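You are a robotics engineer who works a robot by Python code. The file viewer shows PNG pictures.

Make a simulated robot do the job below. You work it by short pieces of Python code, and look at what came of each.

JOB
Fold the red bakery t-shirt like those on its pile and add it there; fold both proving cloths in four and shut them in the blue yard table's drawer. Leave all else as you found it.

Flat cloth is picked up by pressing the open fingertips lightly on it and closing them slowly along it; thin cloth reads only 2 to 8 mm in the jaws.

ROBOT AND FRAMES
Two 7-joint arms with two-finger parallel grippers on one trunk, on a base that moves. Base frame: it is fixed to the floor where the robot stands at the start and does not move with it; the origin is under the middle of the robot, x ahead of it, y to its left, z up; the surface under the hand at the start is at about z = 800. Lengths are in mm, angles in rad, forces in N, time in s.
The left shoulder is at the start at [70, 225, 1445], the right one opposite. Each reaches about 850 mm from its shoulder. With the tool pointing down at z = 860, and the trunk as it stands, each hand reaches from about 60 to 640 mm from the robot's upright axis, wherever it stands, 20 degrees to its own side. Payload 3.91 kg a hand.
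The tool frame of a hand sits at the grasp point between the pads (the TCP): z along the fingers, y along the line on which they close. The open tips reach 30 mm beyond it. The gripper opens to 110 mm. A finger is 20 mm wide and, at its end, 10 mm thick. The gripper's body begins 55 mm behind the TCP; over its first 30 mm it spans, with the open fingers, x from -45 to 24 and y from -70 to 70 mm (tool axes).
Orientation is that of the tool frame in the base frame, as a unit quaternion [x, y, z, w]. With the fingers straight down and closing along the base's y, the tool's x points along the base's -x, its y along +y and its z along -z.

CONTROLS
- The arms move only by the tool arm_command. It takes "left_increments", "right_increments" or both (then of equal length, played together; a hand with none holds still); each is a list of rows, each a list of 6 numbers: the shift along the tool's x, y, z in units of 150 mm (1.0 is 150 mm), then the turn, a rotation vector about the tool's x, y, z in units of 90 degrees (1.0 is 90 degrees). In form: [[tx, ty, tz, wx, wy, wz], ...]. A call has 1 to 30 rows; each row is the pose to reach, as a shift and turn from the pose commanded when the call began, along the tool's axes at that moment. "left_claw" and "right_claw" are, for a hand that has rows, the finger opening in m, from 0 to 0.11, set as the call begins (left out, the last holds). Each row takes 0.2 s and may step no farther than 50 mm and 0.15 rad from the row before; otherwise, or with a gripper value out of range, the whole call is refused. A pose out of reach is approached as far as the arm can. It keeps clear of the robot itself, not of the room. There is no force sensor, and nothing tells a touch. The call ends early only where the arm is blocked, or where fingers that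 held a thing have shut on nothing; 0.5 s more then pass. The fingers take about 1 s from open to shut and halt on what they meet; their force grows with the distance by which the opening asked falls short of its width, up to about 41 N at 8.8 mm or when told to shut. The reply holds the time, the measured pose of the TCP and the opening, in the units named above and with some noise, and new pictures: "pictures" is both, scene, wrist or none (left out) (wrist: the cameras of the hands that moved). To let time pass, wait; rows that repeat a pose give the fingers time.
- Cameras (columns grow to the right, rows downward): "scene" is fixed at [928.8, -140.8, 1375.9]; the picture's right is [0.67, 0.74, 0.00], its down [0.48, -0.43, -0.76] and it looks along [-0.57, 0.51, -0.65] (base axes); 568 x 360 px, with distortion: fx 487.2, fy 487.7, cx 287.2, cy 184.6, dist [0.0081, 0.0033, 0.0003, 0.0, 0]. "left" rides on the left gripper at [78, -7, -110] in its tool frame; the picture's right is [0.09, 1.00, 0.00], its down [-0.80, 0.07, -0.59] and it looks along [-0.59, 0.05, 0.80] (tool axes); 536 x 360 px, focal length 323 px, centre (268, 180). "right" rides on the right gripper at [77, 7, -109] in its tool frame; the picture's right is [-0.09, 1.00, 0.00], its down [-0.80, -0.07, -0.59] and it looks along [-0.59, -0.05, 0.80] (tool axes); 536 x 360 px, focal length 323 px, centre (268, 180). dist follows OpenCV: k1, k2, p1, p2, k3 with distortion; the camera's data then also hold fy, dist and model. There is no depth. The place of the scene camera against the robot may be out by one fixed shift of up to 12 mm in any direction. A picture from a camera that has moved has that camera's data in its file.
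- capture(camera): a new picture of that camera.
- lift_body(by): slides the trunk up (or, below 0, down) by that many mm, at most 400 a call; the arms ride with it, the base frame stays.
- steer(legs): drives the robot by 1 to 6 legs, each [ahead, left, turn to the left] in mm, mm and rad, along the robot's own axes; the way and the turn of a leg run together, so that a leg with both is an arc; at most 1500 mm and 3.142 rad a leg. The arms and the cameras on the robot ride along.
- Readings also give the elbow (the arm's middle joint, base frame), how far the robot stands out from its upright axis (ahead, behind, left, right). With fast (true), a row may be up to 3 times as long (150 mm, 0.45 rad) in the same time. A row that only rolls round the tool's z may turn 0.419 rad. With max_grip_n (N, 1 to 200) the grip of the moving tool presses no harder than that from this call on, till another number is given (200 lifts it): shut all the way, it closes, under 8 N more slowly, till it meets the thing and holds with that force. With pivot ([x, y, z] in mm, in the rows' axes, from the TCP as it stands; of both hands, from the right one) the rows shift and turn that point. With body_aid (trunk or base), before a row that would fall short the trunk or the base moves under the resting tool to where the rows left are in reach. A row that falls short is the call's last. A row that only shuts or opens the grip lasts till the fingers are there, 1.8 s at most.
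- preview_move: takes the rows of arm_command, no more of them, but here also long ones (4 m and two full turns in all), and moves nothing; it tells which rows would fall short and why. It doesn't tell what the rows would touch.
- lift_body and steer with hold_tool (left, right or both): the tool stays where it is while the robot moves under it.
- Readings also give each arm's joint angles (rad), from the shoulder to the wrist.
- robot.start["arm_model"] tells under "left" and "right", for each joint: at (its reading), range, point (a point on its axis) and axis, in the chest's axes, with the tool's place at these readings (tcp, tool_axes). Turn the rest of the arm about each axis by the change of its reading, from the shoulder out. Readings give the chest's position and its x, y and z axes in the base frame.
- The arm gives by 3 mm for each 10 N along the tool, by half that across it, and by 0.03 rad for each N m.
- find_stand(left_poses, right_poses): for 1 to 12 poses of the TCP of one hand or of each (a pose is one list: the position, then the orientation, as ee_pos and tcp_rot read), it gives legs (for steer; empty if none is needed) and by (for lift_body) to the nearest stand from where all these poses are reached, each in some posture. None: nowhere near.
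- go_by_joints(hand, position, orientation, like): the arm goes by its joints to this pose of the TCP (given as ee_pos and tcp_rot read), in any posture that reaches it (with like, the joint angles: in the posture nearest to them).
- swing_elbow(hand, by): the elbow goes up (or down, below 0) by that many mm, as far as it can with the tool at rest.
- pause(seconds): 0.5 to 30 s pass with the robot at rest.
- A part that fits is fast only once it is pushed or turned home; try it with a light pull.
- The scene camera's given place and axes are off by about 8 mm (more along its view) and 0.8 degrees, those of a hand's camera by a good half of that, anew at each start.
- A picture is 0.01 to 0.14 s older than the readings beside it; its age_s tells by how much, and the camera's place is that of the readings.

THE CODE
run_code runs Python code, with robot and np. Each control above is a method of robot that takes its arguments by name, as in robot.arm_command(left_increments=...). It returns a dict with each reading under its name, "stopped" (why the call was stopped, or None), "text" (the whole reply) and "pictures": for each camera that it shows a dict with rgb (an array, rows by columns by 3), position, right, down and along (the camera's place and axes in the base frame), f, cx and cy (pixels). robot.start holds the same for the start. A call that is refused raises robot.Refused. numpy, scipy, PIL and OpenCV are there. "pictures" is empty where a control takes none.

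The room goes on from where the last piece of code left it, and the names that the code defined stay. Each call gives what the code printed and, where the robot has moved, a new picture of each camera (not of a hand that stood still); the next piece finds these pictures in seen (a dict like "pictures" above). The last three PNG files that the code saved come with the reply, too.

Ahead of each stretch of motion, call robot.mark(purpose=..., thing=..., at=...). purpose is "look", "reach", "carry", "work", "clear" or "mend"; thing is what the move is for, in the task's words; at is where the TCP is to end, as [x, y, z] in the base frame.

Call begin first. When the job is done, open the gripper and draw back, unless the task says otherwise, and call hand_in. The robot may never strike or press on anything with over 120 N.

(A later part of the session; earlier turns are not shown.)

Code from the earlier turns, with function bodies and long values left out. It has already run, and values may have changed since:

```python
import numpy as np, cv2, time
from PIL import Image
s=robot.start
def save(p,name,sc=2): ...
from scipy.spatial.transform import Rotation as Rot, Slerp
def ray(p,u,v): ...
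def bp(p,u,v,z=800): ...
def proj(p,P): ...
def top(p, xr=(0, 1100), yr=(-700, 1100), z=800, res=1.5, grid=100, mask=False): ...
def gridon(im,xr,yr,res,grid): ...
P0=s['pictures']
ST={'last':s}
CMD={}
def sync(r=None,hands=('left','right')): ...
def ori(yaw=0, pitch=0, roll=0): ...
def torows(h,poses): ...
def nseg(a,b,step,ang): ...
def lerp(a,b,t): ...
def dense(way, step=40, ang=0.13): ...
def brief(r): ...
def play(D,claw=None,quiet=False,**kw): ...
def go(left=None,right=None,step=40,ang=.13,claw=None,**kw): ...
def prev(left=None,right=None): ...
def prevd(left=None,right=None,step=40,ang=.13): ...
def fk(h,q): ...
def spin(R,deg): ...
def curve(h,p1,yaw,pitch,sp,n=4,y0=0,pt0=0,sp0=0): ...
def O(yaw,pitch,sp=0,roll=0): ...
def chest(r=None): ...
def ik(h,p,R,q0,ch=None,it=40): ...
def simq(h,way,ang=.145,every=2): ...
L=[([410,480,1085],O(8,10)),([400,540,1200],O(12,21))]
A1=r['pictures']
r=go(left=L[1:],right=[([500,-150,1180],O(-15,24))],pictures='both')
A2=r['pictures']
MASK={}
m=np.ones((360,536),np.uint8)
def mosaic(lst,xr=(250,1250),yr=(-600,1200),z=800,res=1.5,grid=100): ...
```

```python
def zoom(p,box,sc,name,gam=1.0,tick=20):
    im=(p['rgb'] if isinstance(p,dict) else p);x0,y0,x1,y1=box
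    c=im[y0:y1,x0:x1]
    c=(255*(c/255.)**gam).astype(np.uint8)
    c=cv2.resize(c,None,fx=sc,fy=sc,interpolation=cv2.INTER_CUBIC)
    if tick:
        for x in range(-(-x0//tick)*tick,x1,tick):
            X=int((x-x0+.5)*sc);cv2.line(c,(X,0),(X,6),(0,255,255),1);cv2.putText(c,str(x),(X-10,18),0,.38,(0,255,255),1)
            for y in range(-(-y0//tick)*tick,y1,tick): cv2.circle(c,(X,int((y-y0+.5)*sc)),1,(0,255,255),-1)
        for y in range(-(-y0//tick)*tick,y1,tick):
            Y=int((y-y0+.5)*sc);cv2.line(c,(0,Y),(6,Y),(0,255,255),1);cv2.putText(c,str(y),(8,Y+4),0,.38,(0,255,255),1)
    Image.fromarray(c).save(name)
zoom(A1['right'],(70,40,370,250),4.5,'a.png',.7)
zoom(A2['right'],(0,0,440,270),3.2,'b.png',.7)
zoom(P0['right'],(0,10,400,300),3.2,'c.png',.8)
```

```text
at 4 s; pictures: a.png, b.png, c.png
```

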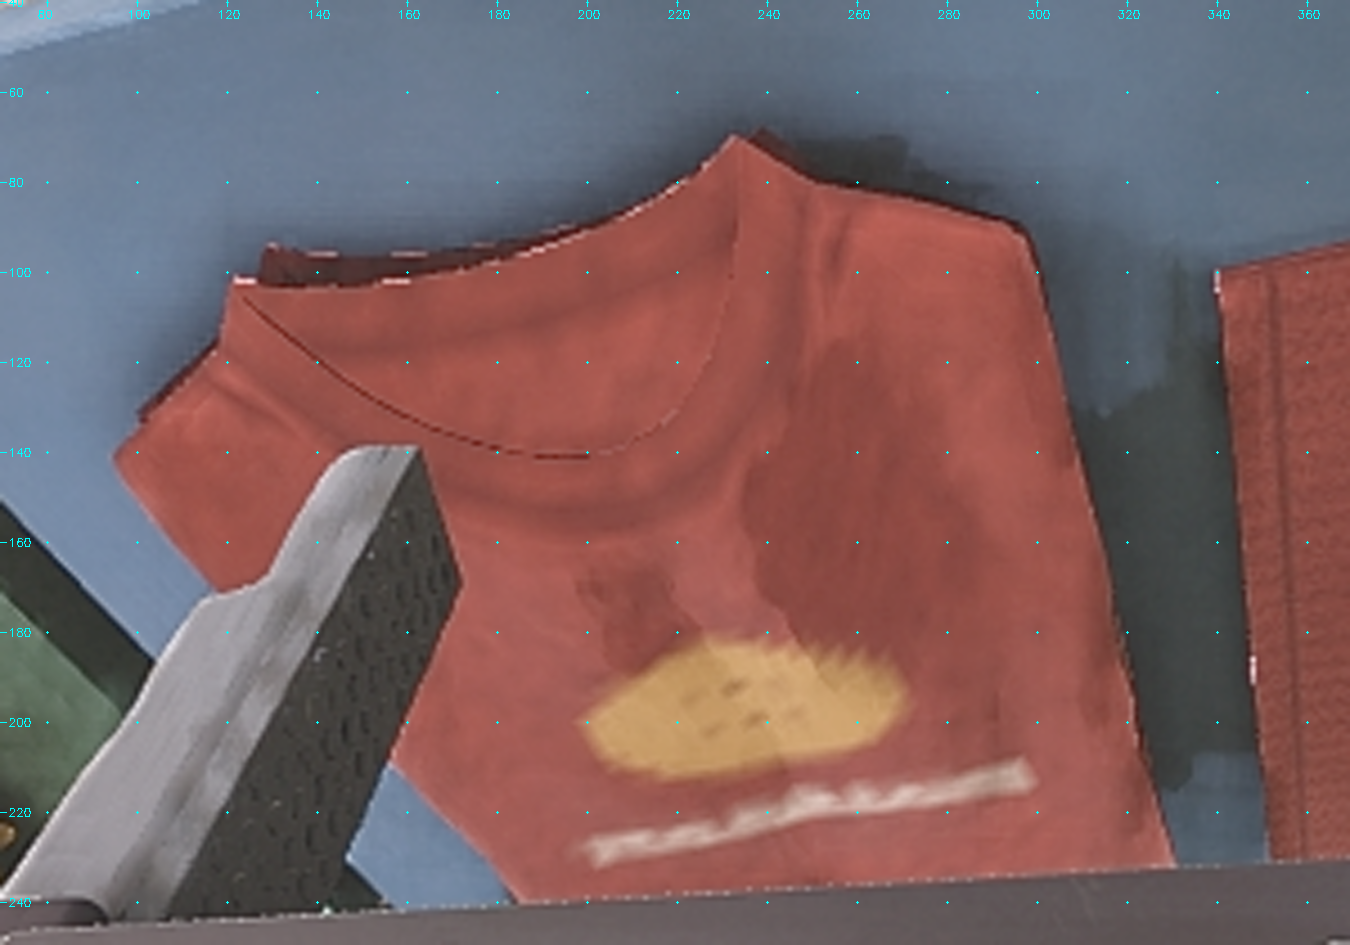

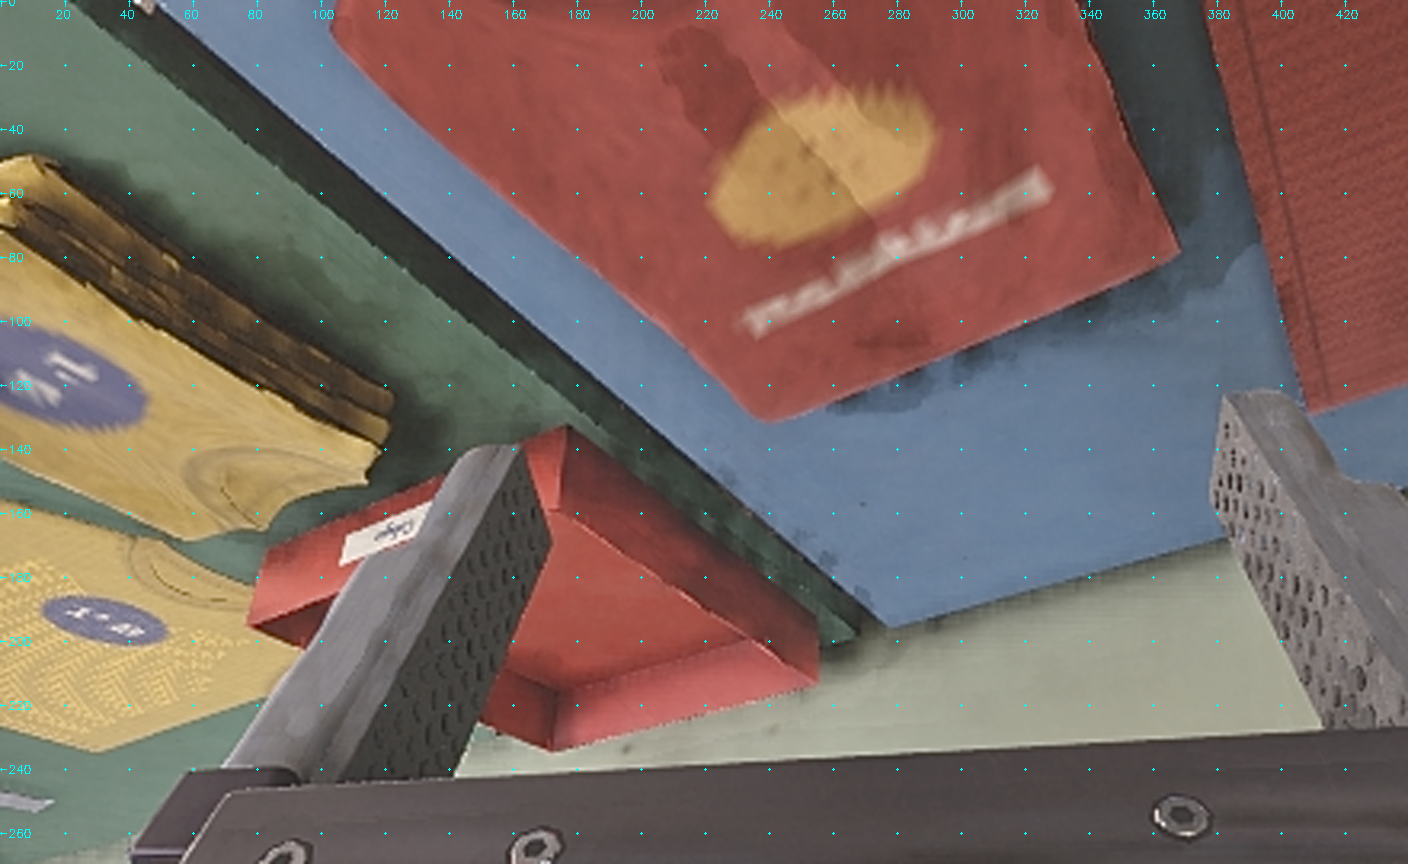

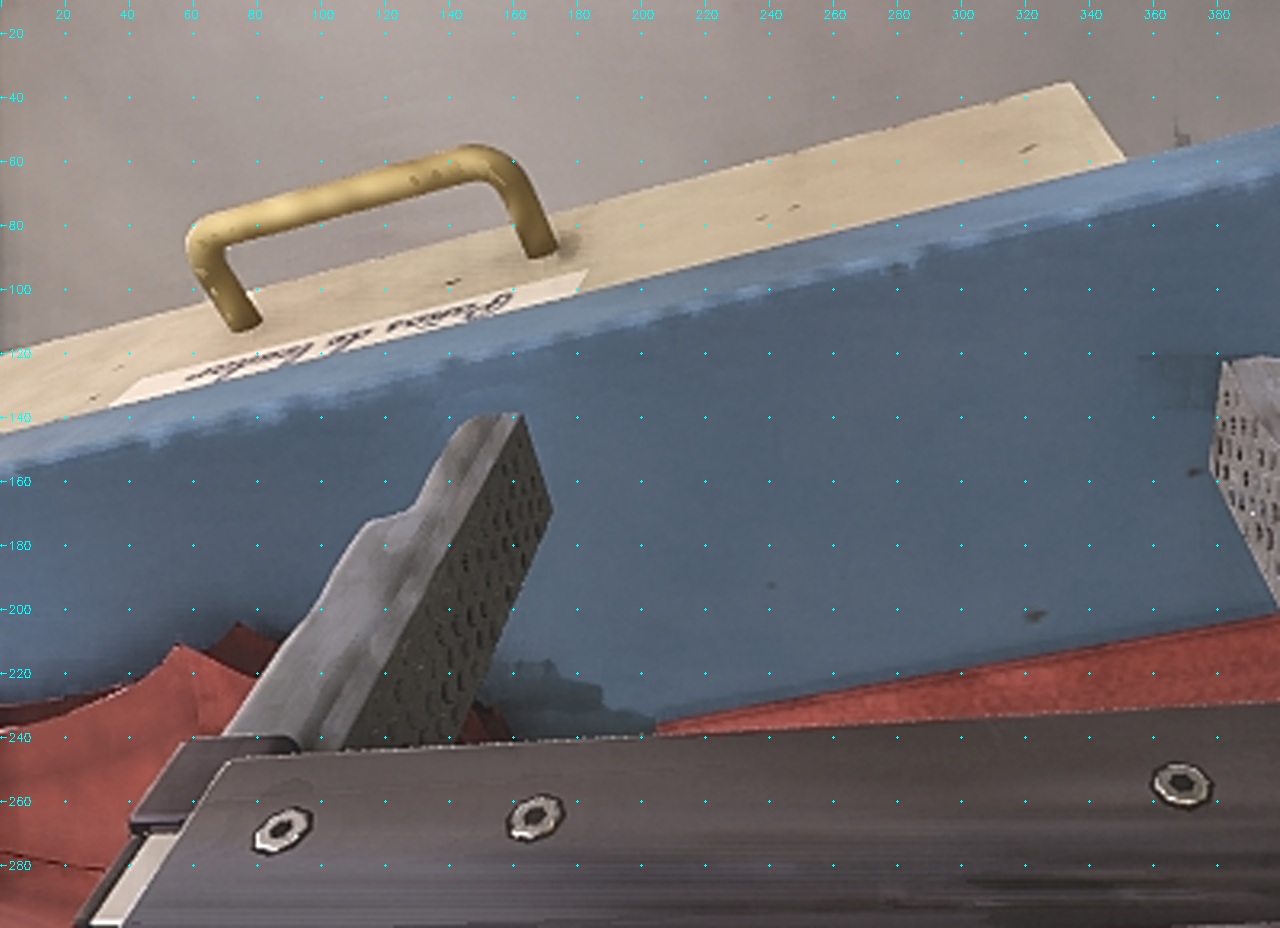

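```python
zoom(A1['left'],(240,0,536,250),4.2,'a.png',.7)
zoom(A2['left'],(120,0,536,220),3.4,'b.png',.7)
zoom(A2['scene'],(270,40,568,220),4.6,'c.png',.7)
```

```text
at 4 s; pictures: a.png, b.png, c.png
```

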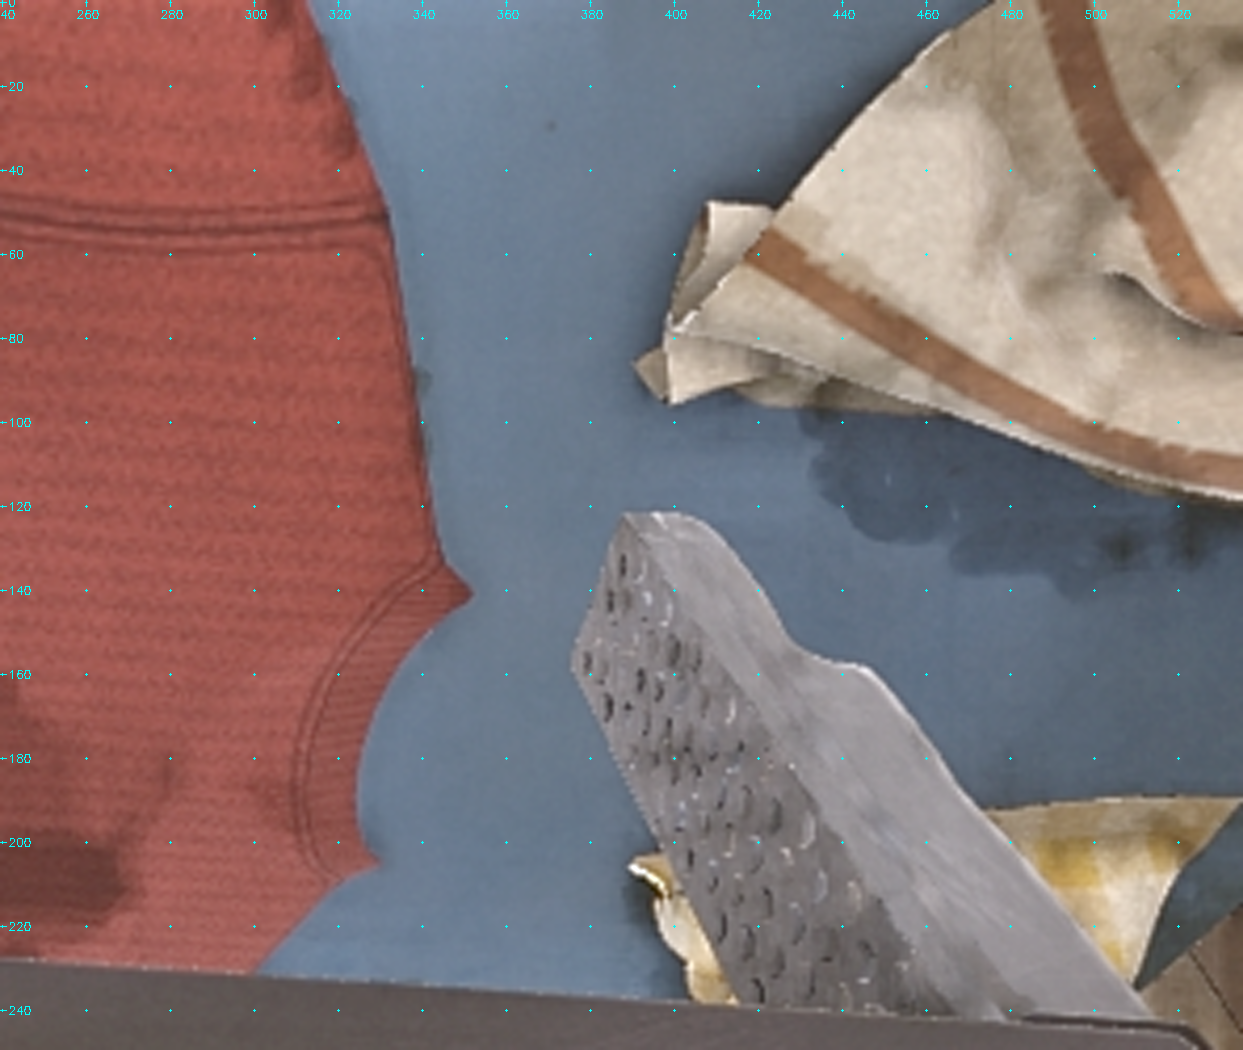

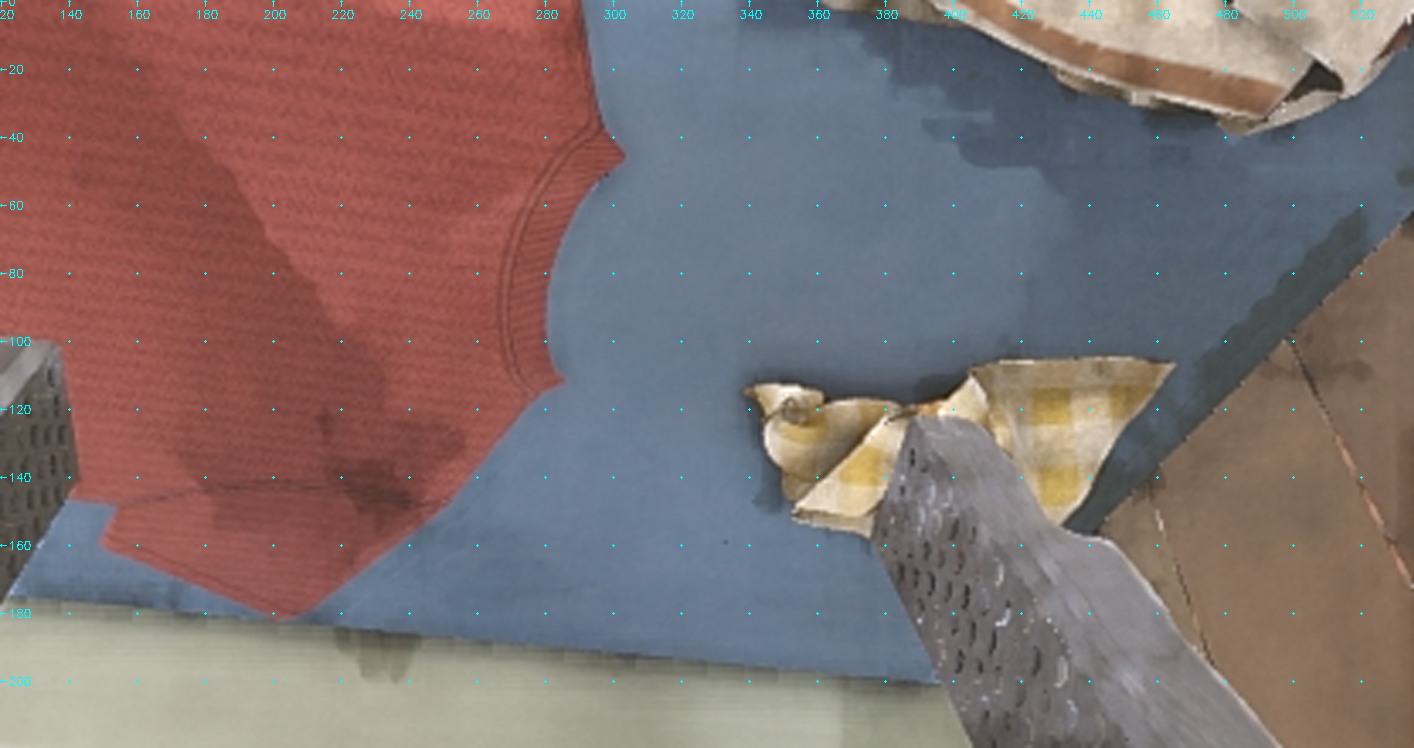

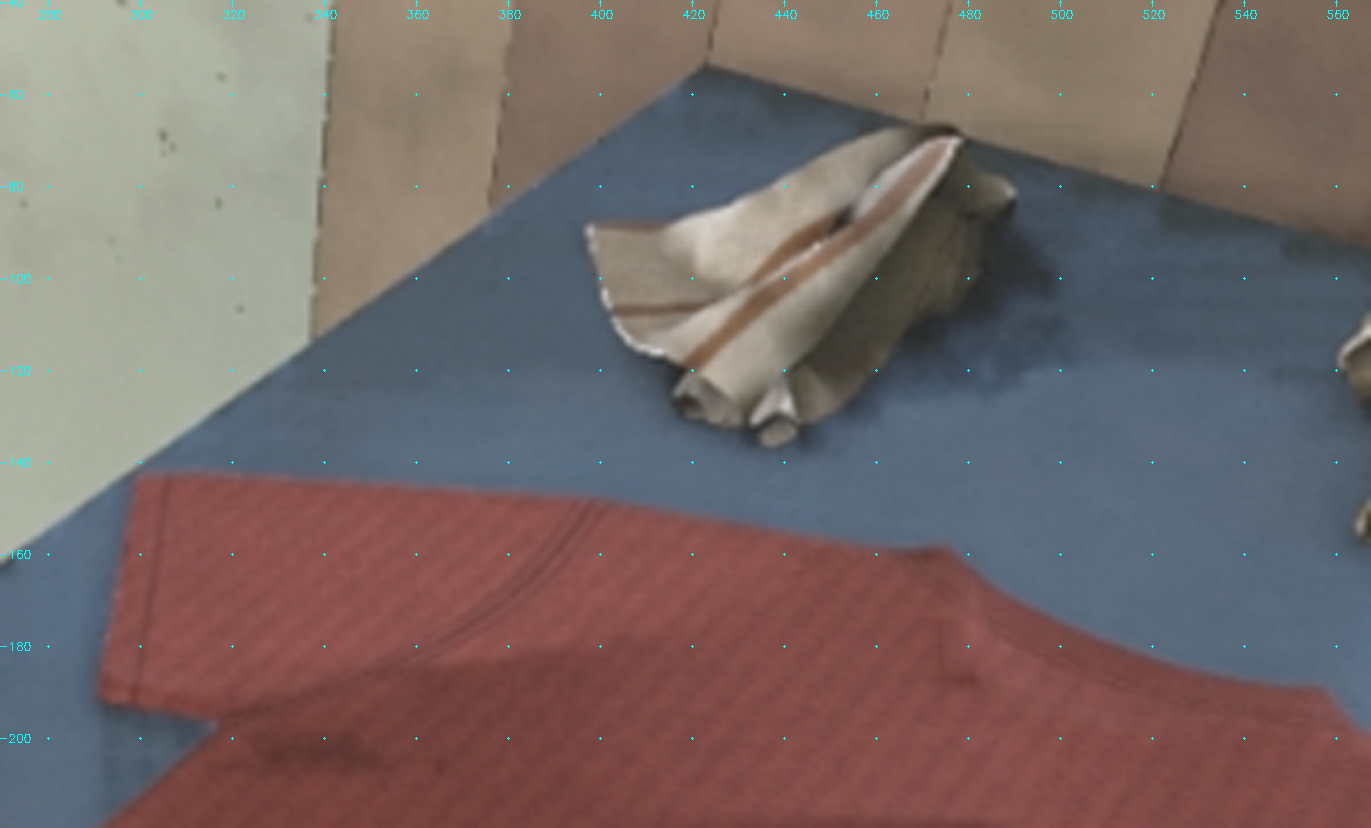

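```python
zoom(P0['left'],(140,0,536,200),3.5,'a.png',.7)
zoom(A1['right'],(0,0,536,140),2.7,'b.png',.7)
zoom(A2['scene'],(0,220,280,360),5,'c.png',.6)
```

```text
at 4 s; pictures: a.png, b.png, c.png
```

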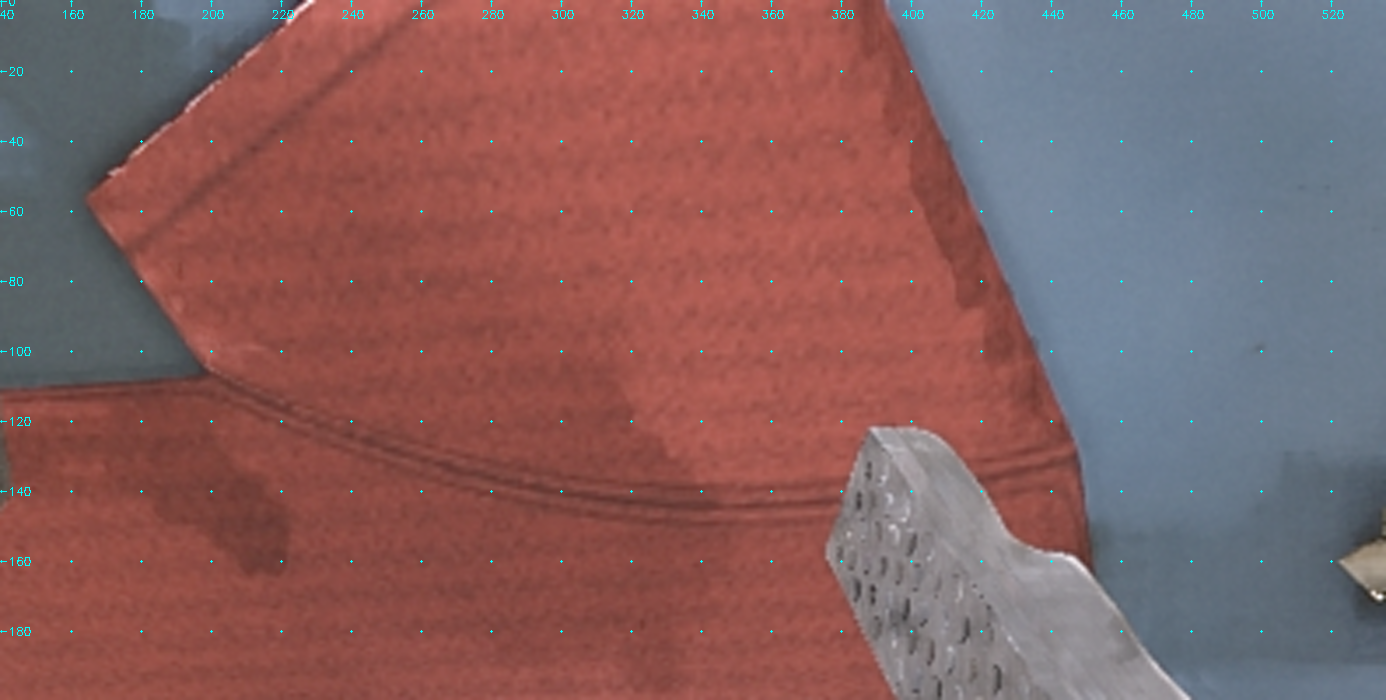

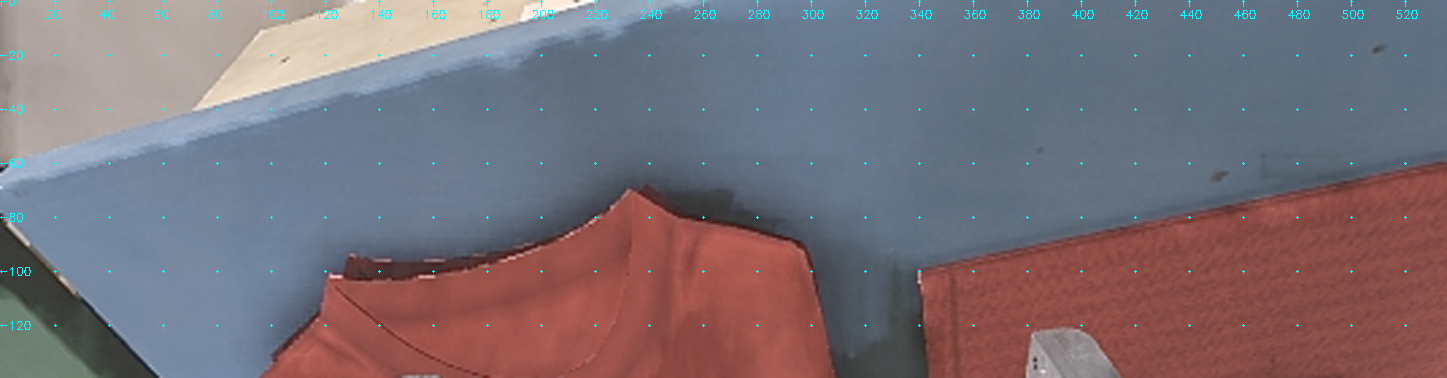

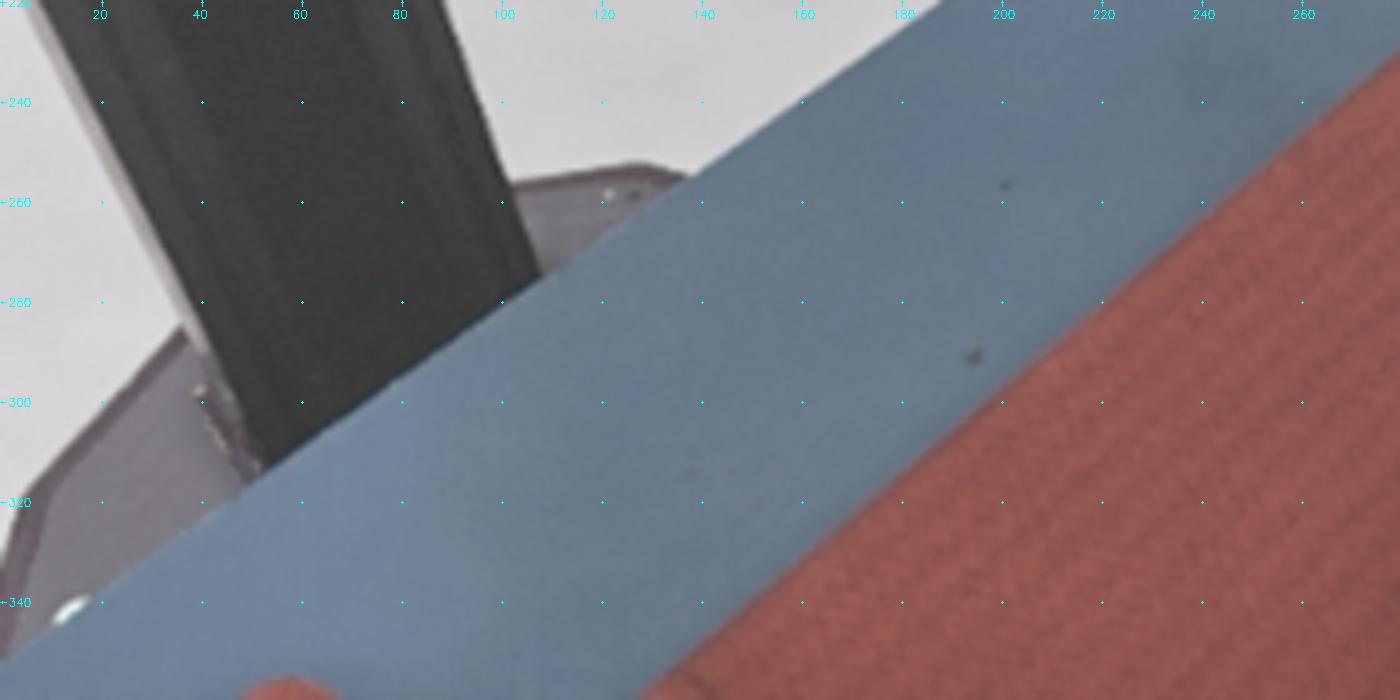

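```python
from scipy.optimize import least_squares
S0=A2['scene']
OBS={ # name:(dz above table or None,[(cam,pic,u,v)])
'sp1':(0,[('scene',S0,194.3,291),('right',P0['right'],323,202),('right',A1['right'],451,64.8)]),
'sp2':(0,[('scene',S0,200.7,256.7),('right',P0['right'],372.6,157),('right',A1['right'],510.3,17.7)]),
'sp3':(0,[('scene',S0,137.5,314.2),('right',P0['right'],240.5,192.3),('right',A1['right'],384.8,55)]),
'sp4':(0,[('left',P0['left'],499.5,99),('left',A1['left'],370.7,29.4)]),
'arm':(3,[('scene',S0,316.5,196.3),('left',P0['left'],199,106.5)]),
'cuff':(3,[('scene',S0,290.3,191.7),('left',P0['left'],164.3,56.7)]),
'sh':(3,[('scene',S0,399.5,148),('left',P0['left'],446.8,128.5),('left',A1['left'],331.5,50.5)]),
'n1':(3,[('scene',S0,475.8,158.3),('left',A1['left'],352,140.8),('left',A2['left'],303.7,45.2)]),
'n2':(3,[('scene',S0,557.5,189),('left',A1['left'],330.3,205),('left',A2['left'],285.8,111.8)]),
'pn':(None,[('scene',S0,58.5,355),('right',P0['right'],54.8,210.7),('right',A1['right'],233,69.5)]),
'dot':(None,[('right',A1['right'],232.8,192.3),('right',A2['right'],250,47.5)]),
'tx':(None,[('right',A1['right'],298,211.5),('right',A2['right'],326.5,56)]),
'cl':(None,[('left',P0['left'],522,159.8),('left',A1['left'],390.3,86.3)]),
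}
CAL={c:np.zeros(6) for c in('scene','left','right')}
def cor(c,p,cal=None):
    k=(cal or CAL)[c];M=np.stack([p['right'],p['down'],p['along']],1);q=dict(p)
    q['position']=np.array(p['position'])+M@k[:3];M=M@Rot.from_rotvec(k[3:]).as_matrix()
    q['right'],q['down'],q['along']=M.T;return q
def tri(obs):
    A=np.zeros((3,3));b=np.zeros(3)
    for p,u,v in obs:
        d=ray(p,u,v);d/=np.linalg.norm(d);N=np.eye(3)-np.outer(d,d);A+=N;b+=N@p['position']
    X=np.linalg.solve(A,b);return X,[np.round(proj(p,X)[0]-(u,v),1) for p,u,v in obs]
def bundle(zprior=(800,30)):
    names=list(OBS);X0=np.array([tri([(p,u,v) for c,p,u,v in OBS[n][1]])[0] for n in names])
    def un(x):return {c:x[6*i:6*i+6]*np.r_[1,1,1,.001,.001,.001] for i,c in enumerate(('scene','left','right'))},x[18],x[19:].reshape(-1,3)
    def f(x):
        cal,zt,X=un(x);e=[]
        for n,Xn in zip(names,X):
            for c,p,u,v in OBS[n][1]:e+=list((proj(cor(c,p,cal),Xn)[0]-(u,v))/.7)
            if OBS[n][0] is not None:e.append((Xn[2]-zt-OBS[n][0])/(.3 if OBS[n][0]==0 else 1.2))
        e+=list(x[:6]/np.r_[7,7,10,9,9,9])+list(x[6:12]/np.r_[3,3,4,5,5,5])+list(x[12:18]/np.r_[3,3,4,5,5,5])+[(zt-zprior[0])/zprior[1]]
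        return np.array(e)
    o=least_squares(f,np.r_[np.zeros(18),800,X0.ravel()]);cal,zt,X=un(o.x)
    sd=np.sqrt(np.diag(np.linalg.inv(o.jac.T@o.jac)))
    print('cost',o.cost,'zt',zt,sd[18]);
    for c in cal:print(c,np.round(cal[c],4))
    for n,Xn in zip(names,X):print(n,np.round(Xn,1))
    return cal,zt
cal,zt=bundle()
for h,px in(('left',[(388,122),(376,157),(135,100),(143,134)]),('right',[(382,122),(377.5,156),(162.5,139),(172,169)])):
    T=np.array(s[h+'_ee_pos'])+Rot.from_quat(s[h+'_tcp_rot']).apply([[10,55,30],[-10,55,30],[10,-55,30],[-10,-55,30]])
    print(h,np.round(proj(P0[h],T)-px,1).tolist(),np.round(proj(cor(h,P0[h],cal),T)-px,1).tolist())
```

```text
cost 710.2834639610599 zt 788.1208487468884 2.811909217980206
scene [ 5.24588e+01 -4.31644e+01 -1.13698e+02 -3.67000e-02 -4.60000e-02
  4.18000e-02]
left [ 5.92230e+00  3.09200e+00  1.13139e+01 -4.25000e-02  3.10000e-03
  2.03000e-02]
right [-1.70481e+01 -1.01105e+01  3.56000e-02  2.71000e-02  4.50000e-03
 -3.20000e-03]
sp1 [493.4  45.  787.8]
sp2 [443.9  90.1 788.2]
sp3 [473.1 -38.  788.1]
sp4 [466.  625.7 788.2]
arm [488.9 345.3 794.3]
cuff [445.  318.8 794.7]
sh [499.4 588.2 790.7]
n1 [635.9 674.7 788.8]
n2 [804.  700.1 789.8]
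pn [ 463.2 -198.5  812. ]
dot [ 676.9 -242.6  805.3]
tx [ 733.8 -136.8  807.2]
cl [527.3 679.8 796.6]
left [[-4.8, 8.0], [-4.4, 7.5], [15.4, 11.1], [12.5, 14.3]] [[-10.6, -19.5], [-10.5, -15.9], [-12.8, -13.8], [-11.7, -6.1]]
right [[2.9, -11.0], [2.4, -7.8], [-10.2, -9.1], [-8.1, -4.5]] [[37.6, 20.4], [34.7, 21.7], [24.0, 20.5], [23.2, 23.6]]
at 4 s; pictures: none, as the robot has not moved
```

```python
for n,(dz,ob) in OBS.items():
    print(n,[(c,np.round(bp(p,u,v,800)[:2]).tolist()) for c,p,u,v in ob])
    X,e=tri([(p,u,v) for c,p,u,v in ob]);print('    all',np.round(X,1),[a.tolist() for a in e])
    hb=[(p,u,v) for c,p,u,v in ob if c!='scene']
    if len(hb)>1:X,e=tri(hb);print('    hand',np.round(X,1),[a.tolist() for a in e])
for p in(A1['left'],A2['left'],A1['right'],A2['right'],S0):print({k:v for k,v in p.items() if k!='rgb'})
```

```text
sp1 [('scene', [511.0, 54.0]), ('right', [507.0, 61.0]), ('right', [514.0, 60.0])]
    all [510.5  58.3 799.3] [[2.2, -1.5], [-2.7, 2.2], [-0.8, -2.6]]
    hand [516.   62.8 792.6] [[0.9, 1.7], [-0.7, -1.5]]
sp2 [('scene', [463.0, 98.0]), ('right', [459.0, 104.0]), ('right', [464.0, 105.0])]
    all [461.3 102.4 799.4] [[1.7, -1.6], [-2.2, 2.3], [-1.4, -2.5]]
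    hand [464.2 106.6 795. ] [[1.0, 2.0], [-0.7, -1.8]]
sp3 [('scene', [491.0, -27.0]), ('right', [488.0, -18.0]), ('right', [494.0, -21.0])]
    all [491.5 -22.  798.8] [[3.2, -1.4], [-3.2, 2.2], [-1.1, -2.5]]
    hand [495.9 -19.1 792.9] [[0.7, 1.7], [-0.6, -1.5]]
sp4 [('left', [438.0, 606.0]), ('left', [436.0, 602.0])]
    all [433.2 597.5 811.1] [[0.4, -1.2], [-0.4, 0.9]]
    hand [433.2 597.5 811.1] [[0.4, -1.2], [-0.4, 0.9]]
arm [('scene', [483.0, 332.0]), ('left', [469.0, 336.0])]
    all [474.8 336.2 791.4] [[-1.5, 0.2], [2.3, 2.0]]
cuff [('scene', [443.0, 305.0]), ('left', [427.0, 309.0])]
    all [432.3 309.1 791.2] [[-2.2, -0.0], [3.9, 3.6]]
sh [('scene', [491.0, 558.0]), ('left', [471.0, 571.0]), ('left', [469.0, 567.0])]
    all [477.2 576.1 784.8] [[-0.7, -0.4], [-4.6, -1.0], [3.0, 2.3]]
    hand [465.2 563.9 811. ] [[0.2, -0.6], [-0.2, 0.4]]
n1 [('scene', [612.0, 641.0]), ('left', [593.0, 647.0]), ('left', [590.0, 646.0])]
    all [602.9 653.8 786.3] [[-2.0, 0.9], [-0.1, -0.2], [1.0, 2.6]]
    hand [587.5 644.4 806.3] [[0.4, -0.5], [-0.4, 0.6]]
n2 [('scene', [760.0, 668.0]), ('left', [745.0, 671.0]), ('left', [743.0, 669.0])]
    all [756.  675.3 790.9] [[-2.1, 1.1], [-0.2, 0.0], [0.9, 1.8]]
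    hand [734.9 665.6 808.9] [[0.1, -0.1], [-0.1, 0.1]]
pn [('scene', [479.0, -133.0]), ('right', [495.0, -207.0]), ('right', [496.0, -197.0])]
    all [ 481.8 -168.9  823.6] [[-34.2, 9.6], [19.6, 3.6], [22.0, -2.7]]
    hand [ 487.  -195.3  812.6] [[0.8, 1.6], [-0.6, -1.4]]
dot [('right', [722.0, -235.0]), ('right', [714.0, -242.0])]
    all [ 699.4 -232.9  819.7] [[-1.9, 0.6], [1.8, -1.1]]
    hand [ 699.4 -232.9  819.7] [[-1.9, 0.6], [1.8, -1.1]]
tx [('right', [789.0, -124.0]), ('right', [777.0, -128.0])]
    all [ 755.9 -126.5  824.1] [[-0.5, 0.1], [0.5, -0.3]]
    hand [ 755.9 -126.5  824.1] [[-0.5, 0.1], [0.5, -0.3]]
cl [('left', [498.0, 662.0]), ('left', [496.0, 658.0])]
    all [493.1 654.1 808.3] [[0.2, -0.6], [-0.3, 0.4]]
    hand [493.1 654.1 808.3] [[0.2, -0.6], [-0.3, 0.4]]
{'position': array([ 314.6,  459.7, 1179.2]), 'right': array([-0.2221,  0.9749, -0.0148]), 'down': array([0.6673, 0.1631, 0.7267]), 'along': array([ 0.7109,  0.1515, -0.6868]), 'f': 323.0, 'cx': 268.0, 'cy': 180.0, 'age_s': 0.113}
{'position': array([ 290.9,  509.8, 1274.6]), 'right': array([-0.2858,  0.9579, -0.028 ]), 'down': array([0.5121, 0.1774, 0.8404]), 'along': array([ 0.8101,  0.2259, -0.5412]), 'f': 323.0, 'cx': 268.0, 'cy': 180.0, 'age_s': 0.115}
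{'position': array([ 300.5, -144.5, 1151.3]), 'right': array([0.0834, 0.9964, 0.0155]), 'down': array([ 0.6598, -0.0669,  0.7484]), 'along': array([ 0.7468, -0.0522, -0.6631]), 'f': 323.0, 'cx': 268.0, 'cy': 180.0, 'age_s': 0.13}
{'position': array([ 390. , -115.9, 1248.6]), 'right': array([0.3332, 0.942 , 0.0419]), 'down': array([ 0.4571, -0.2001,  0.8666]), 'along': array([ 0.8246, -0.2696, -0.4973]), 'f': 323.0, 'cx': 268.0, 'cy': 180.0, 'age_s': 0.132}
{'position': array([ 928.8, -140.8, 1375.9]), 'right': array([0.6698, 0.7426, 0.    ]), 'down': array([ 0.48  , -0.433 , -0.7629]), 'along': array([-0.5665,  0.511 , -0.6465]), 'f': 487.2, 'cx': 287.2, 'cy': 184.6, 'fy': 487.7, 'dist': array([0.0081, 0.0033, 0.0003, 0.    , 0.    ]), 'model': 'radial', 'age_s': 0.113}
at 4 s; pictures: none, as the robot has not moved
```

```python
OBS['pn']=(None,OBS['pn'][1][1:])
OBS['psh']=(None,[('scene',S0,58.5,355),('right',A1['right'],297,90)])
FT={'left':[(388,122),(376,157),(135,100),(143,134)],'right':[(382,122),(377.5,156),(162.5,139),(172,169)]}
def bundle(zprior=(800,30)):
    names=list(OBS);X0=np.array([tri([(p,u,v) for c,p,u,v in OBS[n][1]])[0] for n in names])
    def un(x):return {c:x[6*i:6*i+6]*np.r_[1,1,1,.001,.001,.001] for i,c in enumerate(('scene','left','right'))},x[18],x[22:].reshape(-1,3)
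    def f(x):
        cal,zt,X=un(x);e=[]
        for n,Xn in zip(names,X):
            for c,p,u,v in OBS[n][1]:e+=list((proj(cor(c,p,cal),Xn)[0]-(u,v))/.7)
            if OBS[n][0] is not None:e.append((Xn[2]-zt-OBS[n][0])/(.3 if OBS[n][0]==0 else 1.2))
        a,b,c_=x[19:22]
        for h in FT:
            T=np.array(s[h+'_ee_pos'])+Rot.from_quat(s[h+'_tcp_rot']).apply([[a,b,c_],[-a,b,c_],[a,-b,c_],[-a,-b,c_]])
            e+=list(((proj(cor(h,P0[h],cal),T)-FT[h])/2).ravel())
        e+=[(a-10)/1.5,(b-55)/1.5,(c_-30)/1.5]
        e+=list(x[:6]/np.r_[7,7,10,9,9,9])+list(x[6:12]/np.r_[3,3,4,5,5,5])+list(x[12:18]/np.r_[3,3,4,5,5,5])+[(zt-zprior[0])/zprior[1]]
        return np.array(e)
    o=least_squares(f,np.r_[np.zeros(18),800,10,55,30,X0.ravel()]);cal,zt,X=un(o.x)
    sd=np.sqrt(np.diag(np.linalg.inv(o.jac.T@o.jac)))
    print('cost',o.cost,'zt',zt,sd[18],o.x[19:22]);
    for c in cal:print(c,np.round(cal[c],4))
    for n,Xn in zip(names,X):print(n,np.round(Xn,1))
    return cal,zt
np.set_printoptions(suppress=True,linewidth=150)
cal,zt=bundle()
```

```text
cost 21.602084378815427 zt 799.7076678375129 2.210881686823385 [ 9.31441369 56.00781897 29.85275935]
scene [ 3.5269  1.8581  6.5619  0.0126 -0.0049 -0.0022]
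left [ 1.7378  2.7364  8.5373 -0.0063  0.0006 -0.0018]
right [ -1.2804  -1.9095 -11.3268   0.0045  -0.0016  -0.0045]
sp1 [503.9  61.  799.7]
sp2 [453.7 105.7 799.7]
sp3 [484.7 -20.3 799.7]
sp4 [444.7 604.9 799.7]
arm [474.5 339.5 802.6]
cuff [433.7 313.1 802.4]
sh [476.8 569.7 801.6]
n1 [599.8 650.  802.1]
n2 [750.2 673.  803.5]
pn [ 476.3 -196.2  820.2]
dot [ 682.8 -231.6  828.1]
tx [ 737.8 -126.3  832.4]
cl [504.7 661.1 799.7]
psh [ 500.2 -125.8  834.1]
at 4 s; pictures: none, as the robot has not moved
```

```python
SC={'left':[(11.5,246.5),(131,254),(402,270),(505.5,276)],'right':[(87.5,269.3),(167,265),(369.5,255),(457,250.5)]}
def bundle(zprior=(800,30)):
    names=list(OBS);X0=np.array([tri([(p,u,v) for c,p,u,v in OBS[n][1]])[0] for n in names])
    def un(x):return {c:x[6*i:6*i+6]*np.r_[1,1,1,.001,.001,.001] for i,c in enumerate(('scene','left','right'))},x[18],x[26:].reshape(-1,3)
    def f(x):
        cal,zt,X=un(x);e=[]
        for n,Xn in zip(names,X):
            for c,p,u,v in OBS[n][1]:e+=list((proj(cor(c,p,cal),Xn)[0]-(u,v))/(.7 if n!='psh' else 4))
            if OBS[n][0] is not None:e.append((Xn[2]-zt-OBS[n][0])/(.3 if OBS[n][0]==0 else 1.2))
        a,b,c_,sx,sz,y1,y2=x[19:26]
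        for h in FT:
            T=np.array(s[h+'_ee_pos'])+Rot.from_quat(s[h+'_tcp_rot']).apply([[a,b,c_],[-a,b,c_],[a,-b,c_],[-a,-b,c_],[sx,-y2,sz],[sx,-y1,sz],[sx,y1,sz],[sx,y2,sz]])
            d=proj(cor(h,P0[h],cal),T)-np.array(FT[h]+SC[h])
            e+=list((d[:4]/2).ravel())+list((d[4:]/1.2).ravel())
        e+=[(a-10)/1.5,(b-55)/1.5,(c_-30)/1.5,(sx-24)/2]
        e+=list(x[:6]/np.r_[7,7,15,9,9,9])+list(x[6:12]/np.r_[3,3,9,5,5,5])+list(x[12:18]/np.r_[3,3,9,5,5,5])+[(zt-zprior[0])/zprior[1]]
        return np.array(e)
    o=least_squares(f,np.r_[np.zeros(18),800,10,55,30,24,-60,25,45,X0.ravel()]);cal,zt,X=un(o.x)
    sd=np.sqrt(np.diag(np.linalg.inv(o.jac.T@o.jac)))
    print('cost',o.cost,'zt',zt,sd[18],o.x[19:26]);
    for c in cal:print(c,np.round(cal[c],4))
    for n,Xn in zip(names,X):print(n,np.round(Xn,1),end='; ')
    return cal,zt
cal,zt=bundle();CAL.update(cal)
def B(c,pics,u,v,z=800):return bp(cor(c,pics[c]),u,v,z)
E=[B('scene',A2,422.5,53.5),B('scene',A2,186,220),B('scene',A2,0,352),B('scene',A2,300,140),B('right',A1,0,68),B('right',A1,250,0),B('right',P0,0,154),B('right',P0,399,58)]
print(np.round(E,1));E=np.array(E);print(np.polyfit(E[:4,1],E[:4,0],1))
print('far',B('right',A2,277,196),B('left',A2,396,200.5),B('left',A2,122,175),'leftedge',B('scene',A2,567,95),B('left',A2,535,62),B('left',A2,441,156))
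```

```text
cost 16.60070875898248 zt 799.9708007748488 2.380692662088328 [  9.34108977  56.1396827   29.94042776  23.47186705 -65.04790297  25.01728503  45.5794131 ]
scene [ 4.8446  0.6392  3.5225  0.0117 -0.0065 -0.002 ]
left [ 1.2612  2.2852  8.3887 -0.0081  0.0028 -0.0019]
right [ -1.2781  -1.7307 -11.945    0.0045  -0.0024  -0.0049]
sp1 [503.8  60.8 800. ]; sp2 [453.6 105.4 800. ]; sp3 [484.6 -20.7 800. ]; sp4 [444.6 605.2 800. ]; arm [474.5 339.7 802.9]; cuff [433.6 313.3 802.8]; sh [476.7 570.1 801.9]; n1 [600.  650.8 802.4]; n2 [750.8 674.2 803.6]; pn [ 476.  -196.5  820.9]; dot [ 681.7 -231.8  829.3]; tx [ 736.7 -126.7  833.4]; cl [504.5 661.5 800.1]; psh [ 500.1 -126.6  834.3]; [[ 240.3  970.6  800. ]
 [ 367.9  133.4  800. ]
 [ 417.5 -181.8  800. ]
 [ 321.7  440.1  800. ]
 [ 461.2 -474.6  800. ]
 [ 412.4 -169.9  800. ]
 [ 422.5 -234.   800. ]
 [ 366.3  115.6  800. ]]
[ -0.15346218 389.10890408]
far [1224.56535004 -365.52397439  800.        ] [ 999.6586695  1108.51426547  800.        ] [1124.65951149  332.16410982  800.        ] leftedge [ 605.01647291 1034.70875067  800.        ] [ 510.98151932 1034.25717783  800.        ] [ 777.24226057 1075.50385823  800.        ]
at 4 s; pictures: none, as the robot has not moved
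```

```python
TH=8.73;RT=Rot.from_euler('z',TH,degrees=True);OT=np.array([387,0,0.])
def T(u,v=None,z=None):
    a=np.array([u,v,z] if v is not None else u,float);return RT.apply(a)+OT
def U(p):return RT.inv().apply(np.array(p,float)-OT)
def tp(c,p):
    q=cor(c,p);q['position']=U(q['position'])
    for k in('right','down','along'):q[k]=RT.inv().apply(q[k])
    return q
def B(c,pics,u,v,z=800):return np.round(bp(tp(c,pics[c]),u,v,z),1)
def TRI(*obs):
    X,e=tri([(tp(c,pc[c]),u,v) for c,pc,u,v in obs]);return np.round(X,1),np.abs(e).max()
def tmap(lst,name='map.png',ur=(-100,850),vr=(-650,1050),z=800,res=1.2,grid=100,gam=.8):
    im=mosaic([(c,tp(c,pc[c])) for c,pc in lst],ur,vr,z,res,0);im=(255*(im/255.)**gam).astype(np.uint8)
    Image.fromarray(gridon(im,ur,vr,res,grid)).save(name)
tmap([('scene',A2),('left',A2),('right',A2),('left',P0),('right',P0),('left',A1),('right',A1)])
for n,a in dict(hemN=('right',A1,340,99.5),hemF=('right',A2,408.5,129),armN=('left',P0,199,106.5),cuffN=('left',P0,164.3,56.7),tipN=('scene',A2,298.5,142.5),shN=('left',P0,446.8,128.5),n1=('left',A1,352,140.8),n2=('left',A1,330.3,205),shF=('left',A2,252.5,147.5),tipF=('left',A2,203.5,182),cuffF=('left',A2,149,160),armF=('left',A2,153.5,148.5)).items():print(n,B(*a,802.5))
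for n,a in dict(pl=('right',A1,298,91),pr=('right',A1,94.5,141),pfl=('right',A2,368.5,78),pfr=('right',A2,238,132),pn1=('right',A1,233,69.5),pn2=('right',A1,121,102)).items():print(n,B(*a,822),B(*a,832))
print(U([2.4,-.8,0]))
```

```text
hemN [140.6 -90.8 802.5]
hemF [633.2 -87.5 802.5]
armN [138.4 322.6 802.5]
cuffN [ 93.8 302.7 802.5]
tipN [  7.7 433.  802.5]
shN [174.4 549.5 802.5]
n1 [308.8 610.1 802.5]
n2 [462.7 611.  802.5]
shF [592.5 556.1 802.5]
tipF [770.6 437.3 802.5]
cuffF [689.3 303.5 802.5]
armF [638.2 322.3 802.5]
pl [ 102.4 -140.8  822. ] [  95.8 -140.5  832. ]
pr [ 113.4 -423.8  822. ] [ 106.5 -415.   832. ]
pfl [ 417.1 -130.7  822. ] [ 406.9 -130.3  832. ]
pfr [ 426.6 -407.1  822. ] [ 416.1 -400.3  832. ]
pn1 [  57.4 -207.5  822. ] [  52.2 -205.1  832. ]
pn2 [  65.9 -353.6  822. ] [  60.5 -346.9  832. ]
[-380.26565914   57.58323088    0.        ]
at 4 s; pictures: map.png
```

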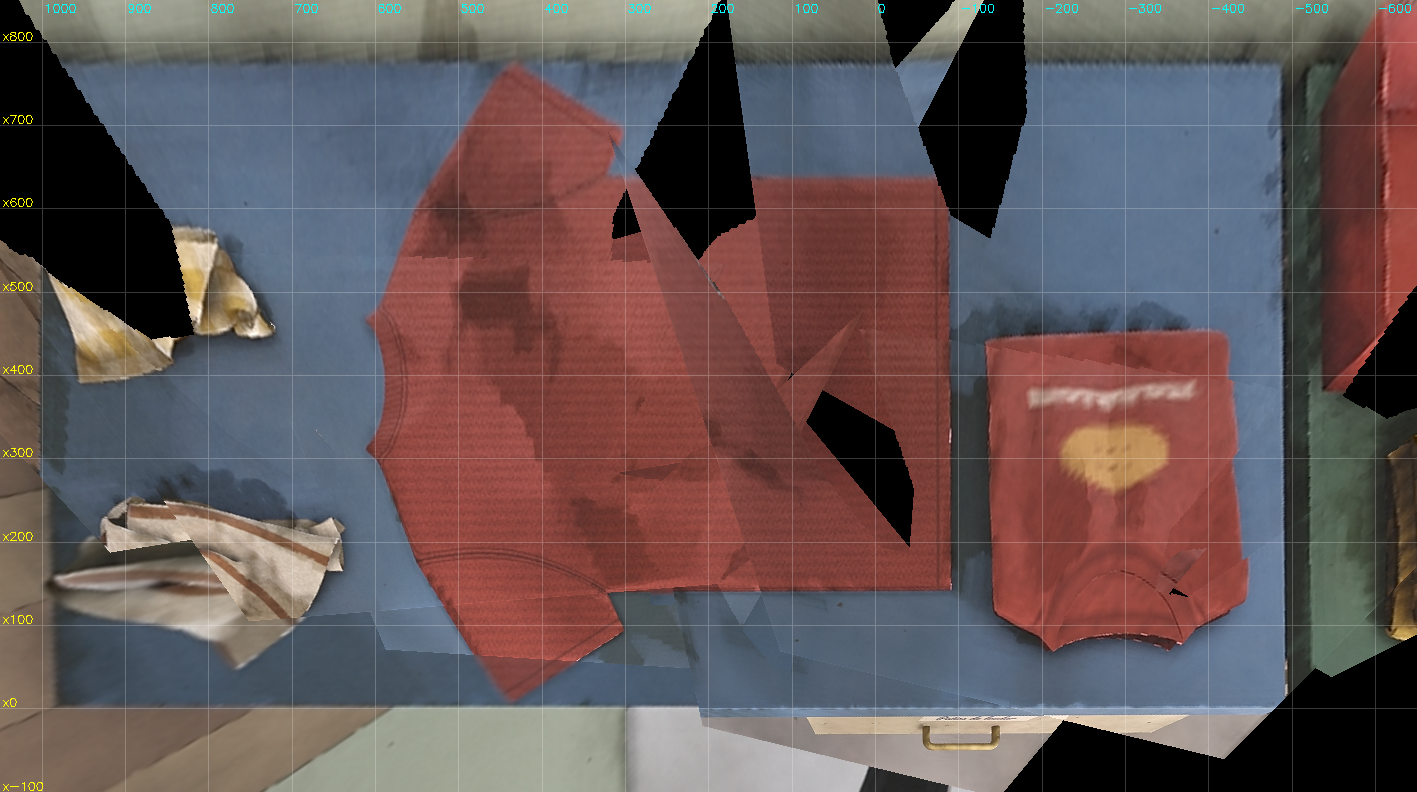

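```python
def TO(yaw=0,tu=0,tv=0):
    # table-frame yaw of the hand; tips lean toward +u by tu and toward +v by tv (degrees)
    return RT*Rot.from_rotvec(np.radians([tv,-tu,0]))*ori(yaw)
def W(u,v,z,yaw=0,tu=0,tv=0):
    R_=TO(yaw,tu,tv);return (T(u,v,z)-R_.apply([0,0,30]),R_)   # z = fingertip height
def tip(h,r=None):
    r=r or ST['last'];return np.round(U(np.array(r[h+'_ee_pos'])+Rot.from_quat(r[h+'_tcp_rot']).apply([0,0,30])),1)
p,R_=CMD['left'];prev(left=[(p,spin(R_,a)) for a in range(8,130,8)])
p,R_=CMD['right'];prev(right=[(p,spin(R_,a)) for a in range(8,130,8)])
for yl,yr in((-90,90),(-90,-90),(90,-90)):
    print(yl,yr)
    prevd(left=[W(70,470,960,yl*.5,5),W(40,427,850,yl)],right=[W(150,-100,940,-15+(yr+15)*.3,8),W(166,-50,850,yr)])
```

```text
every row is in reach
every row is in reach
-90 90
17 rows: every row is in reach
-90 -90
15 rows: right hand would fall short: row 15 (row 15: the arm would meet the robot's body; short by 5.0 mm and 0.035 rad; another posture of the arm reaches the last pose; with body_aid the robot looks for a place from which the rows are in reach)
90 -90
14 rows: left hand would fall short: row 2, 3, 4, 5, 6, 7, 8, 9, 10, 11, 12, 13, 14 (row 2: the arm would meet the robot's body; short by 24.0 mm and 0.087 rad; another posture of the arm reaches the last pose; with body_aid the robot looks for a place from which the rows are in reach)
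right hand would fall short: row 14 (row 14: the arm would meet the robot's body; short by 5.0 mm and 0.035 rad; another posture of the arm reaches the last pose; with body_aid the robot looks for a place from which the rows are in reach)
at 4 s; pictures: scene
```

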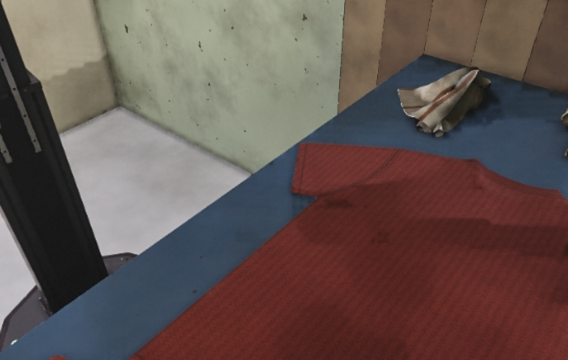

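```python
def mark(purpose,thing,w): robot.mark(purpose=purpose,thing=thing,at=[float(round(a,1)) for a in w[0]])
def lift(by,**kw):
    r=robot.lift_body(by=by,**kw);ST['last']=r;sync(r)
    if r['stopped']:print(r['text'])
    return r
def brief(r):
    print('t',r['time_s'],'stopped',r['stopped'])
    for h in('left','right'):
        c=U(CMD[h][0]+CMD[h][1].apply([0,0,30]))
        print(' ',h,'tip',tip(h,r),'cmd',np.round(c,1),'w',r[h+'_width'],'dR %.3f'%(CMD[h][1].inv()*Rot.from_quat(r[h+'_tcp_rot'])).magnitude(),'q',np.round(r[h+'_joint angles'],2),'elb',np.round(U(r[h+'_elbow'])))
    b=r['robot x, y, heading'];print('  base',np.round(U([b[0],b[1],0])[:2]),'hd %.1f'%(np.degrees(b[2])-TH),'chest z',r['chest position'][2])
mark('reach','red t-shirt, near sleeve and hem',W(40,427,800,-90))
lift(-100)
L=[W(50,460,950,-45,5),W(40,427,840,-90)];R=[W(175,-110,950,25,8),W(166,-50,840,90)]
pv=prevd(left=L,right=R)
if 'every row' in pv['text']:
    r=go(left=L,right=R,claw={'left':.04,'right':.04},pictures='both');H1=r['pictures']
    tmap([('scene',H1),('left',H1),('right',H1)],ur=(-50,350),vr=(-150,550),res=.6,grid=50,z=802)
```

```text
16 rows: right hand would fall short: row 4, 5, 6, 7, 8, 9, 10, 11, 12, 13, 14, 15, 16 (row 4: the arm would meet the robot's body; short by 20.0 mm and 0.122 rad; another posture of the arm reaches the last pose; with body_aid the robot looks for a place from which the rows are in reach)
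at 6 s; pictures: scene, right, left
```

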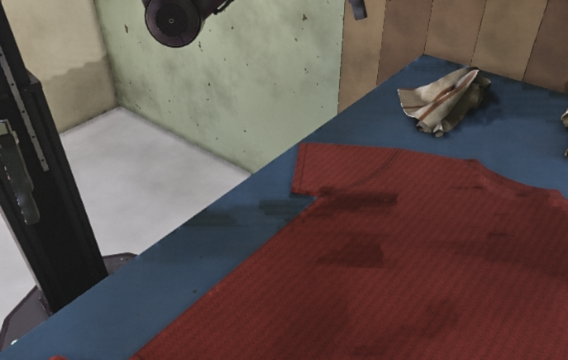

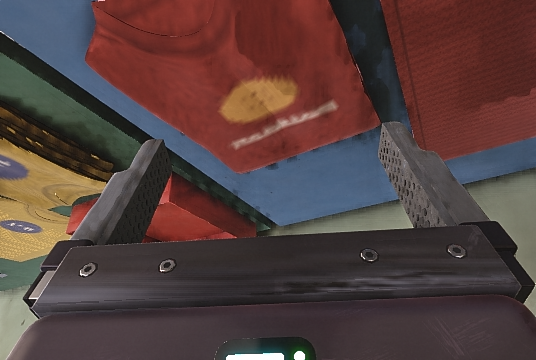

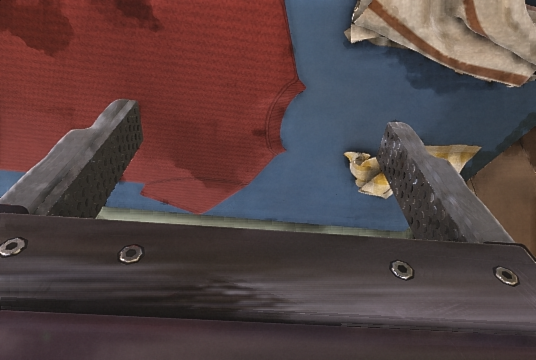

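```python
A3=dict(seen)
L=[W(55,465,960,-40,8),W(45,440,900,-68,4),W(40,427,840,-90)];R=[W(200,-130,950,10,26),W(185,-80,890,50,18),W(166,-50,840,90)]
pv=prevd(left=L,right=R)
if 'every row' in pv['text']:
    r=go(left=L,right=R,claw={'left':.04,'right':.04},pictures='both');H1=r['pictures']
    tmap([('scene',H1),('left',H1),('right',H1)],ur=(-50,350),vr=(-150,550),res=.6,grid=50,z=802)
```

```text
19 rows: every row is in reach
t 11.0 stopped None
  left tip [ 42.8 426.4 838.9] cmd [ 40. 427. 840.] w 40.0 dR 0.008 q [-0.01 -0.09  0.77  1.74 -0.54 -1.68 -1.65] elb [-269.  255. 1044.]
  right tip [166.3 -51.7 838.6] cmd [166. -50. 840.] w 40.2 dR 0.010 q [ 0.61 -0.12 -0.33  0.87 -0.81 -1.45 -0.58] elb [-156. -161. 1113.]
  base [-380.   58.] hd -8.7 chest z 1344.4
at 11 s; pictures: scene, right, left, map.png
```

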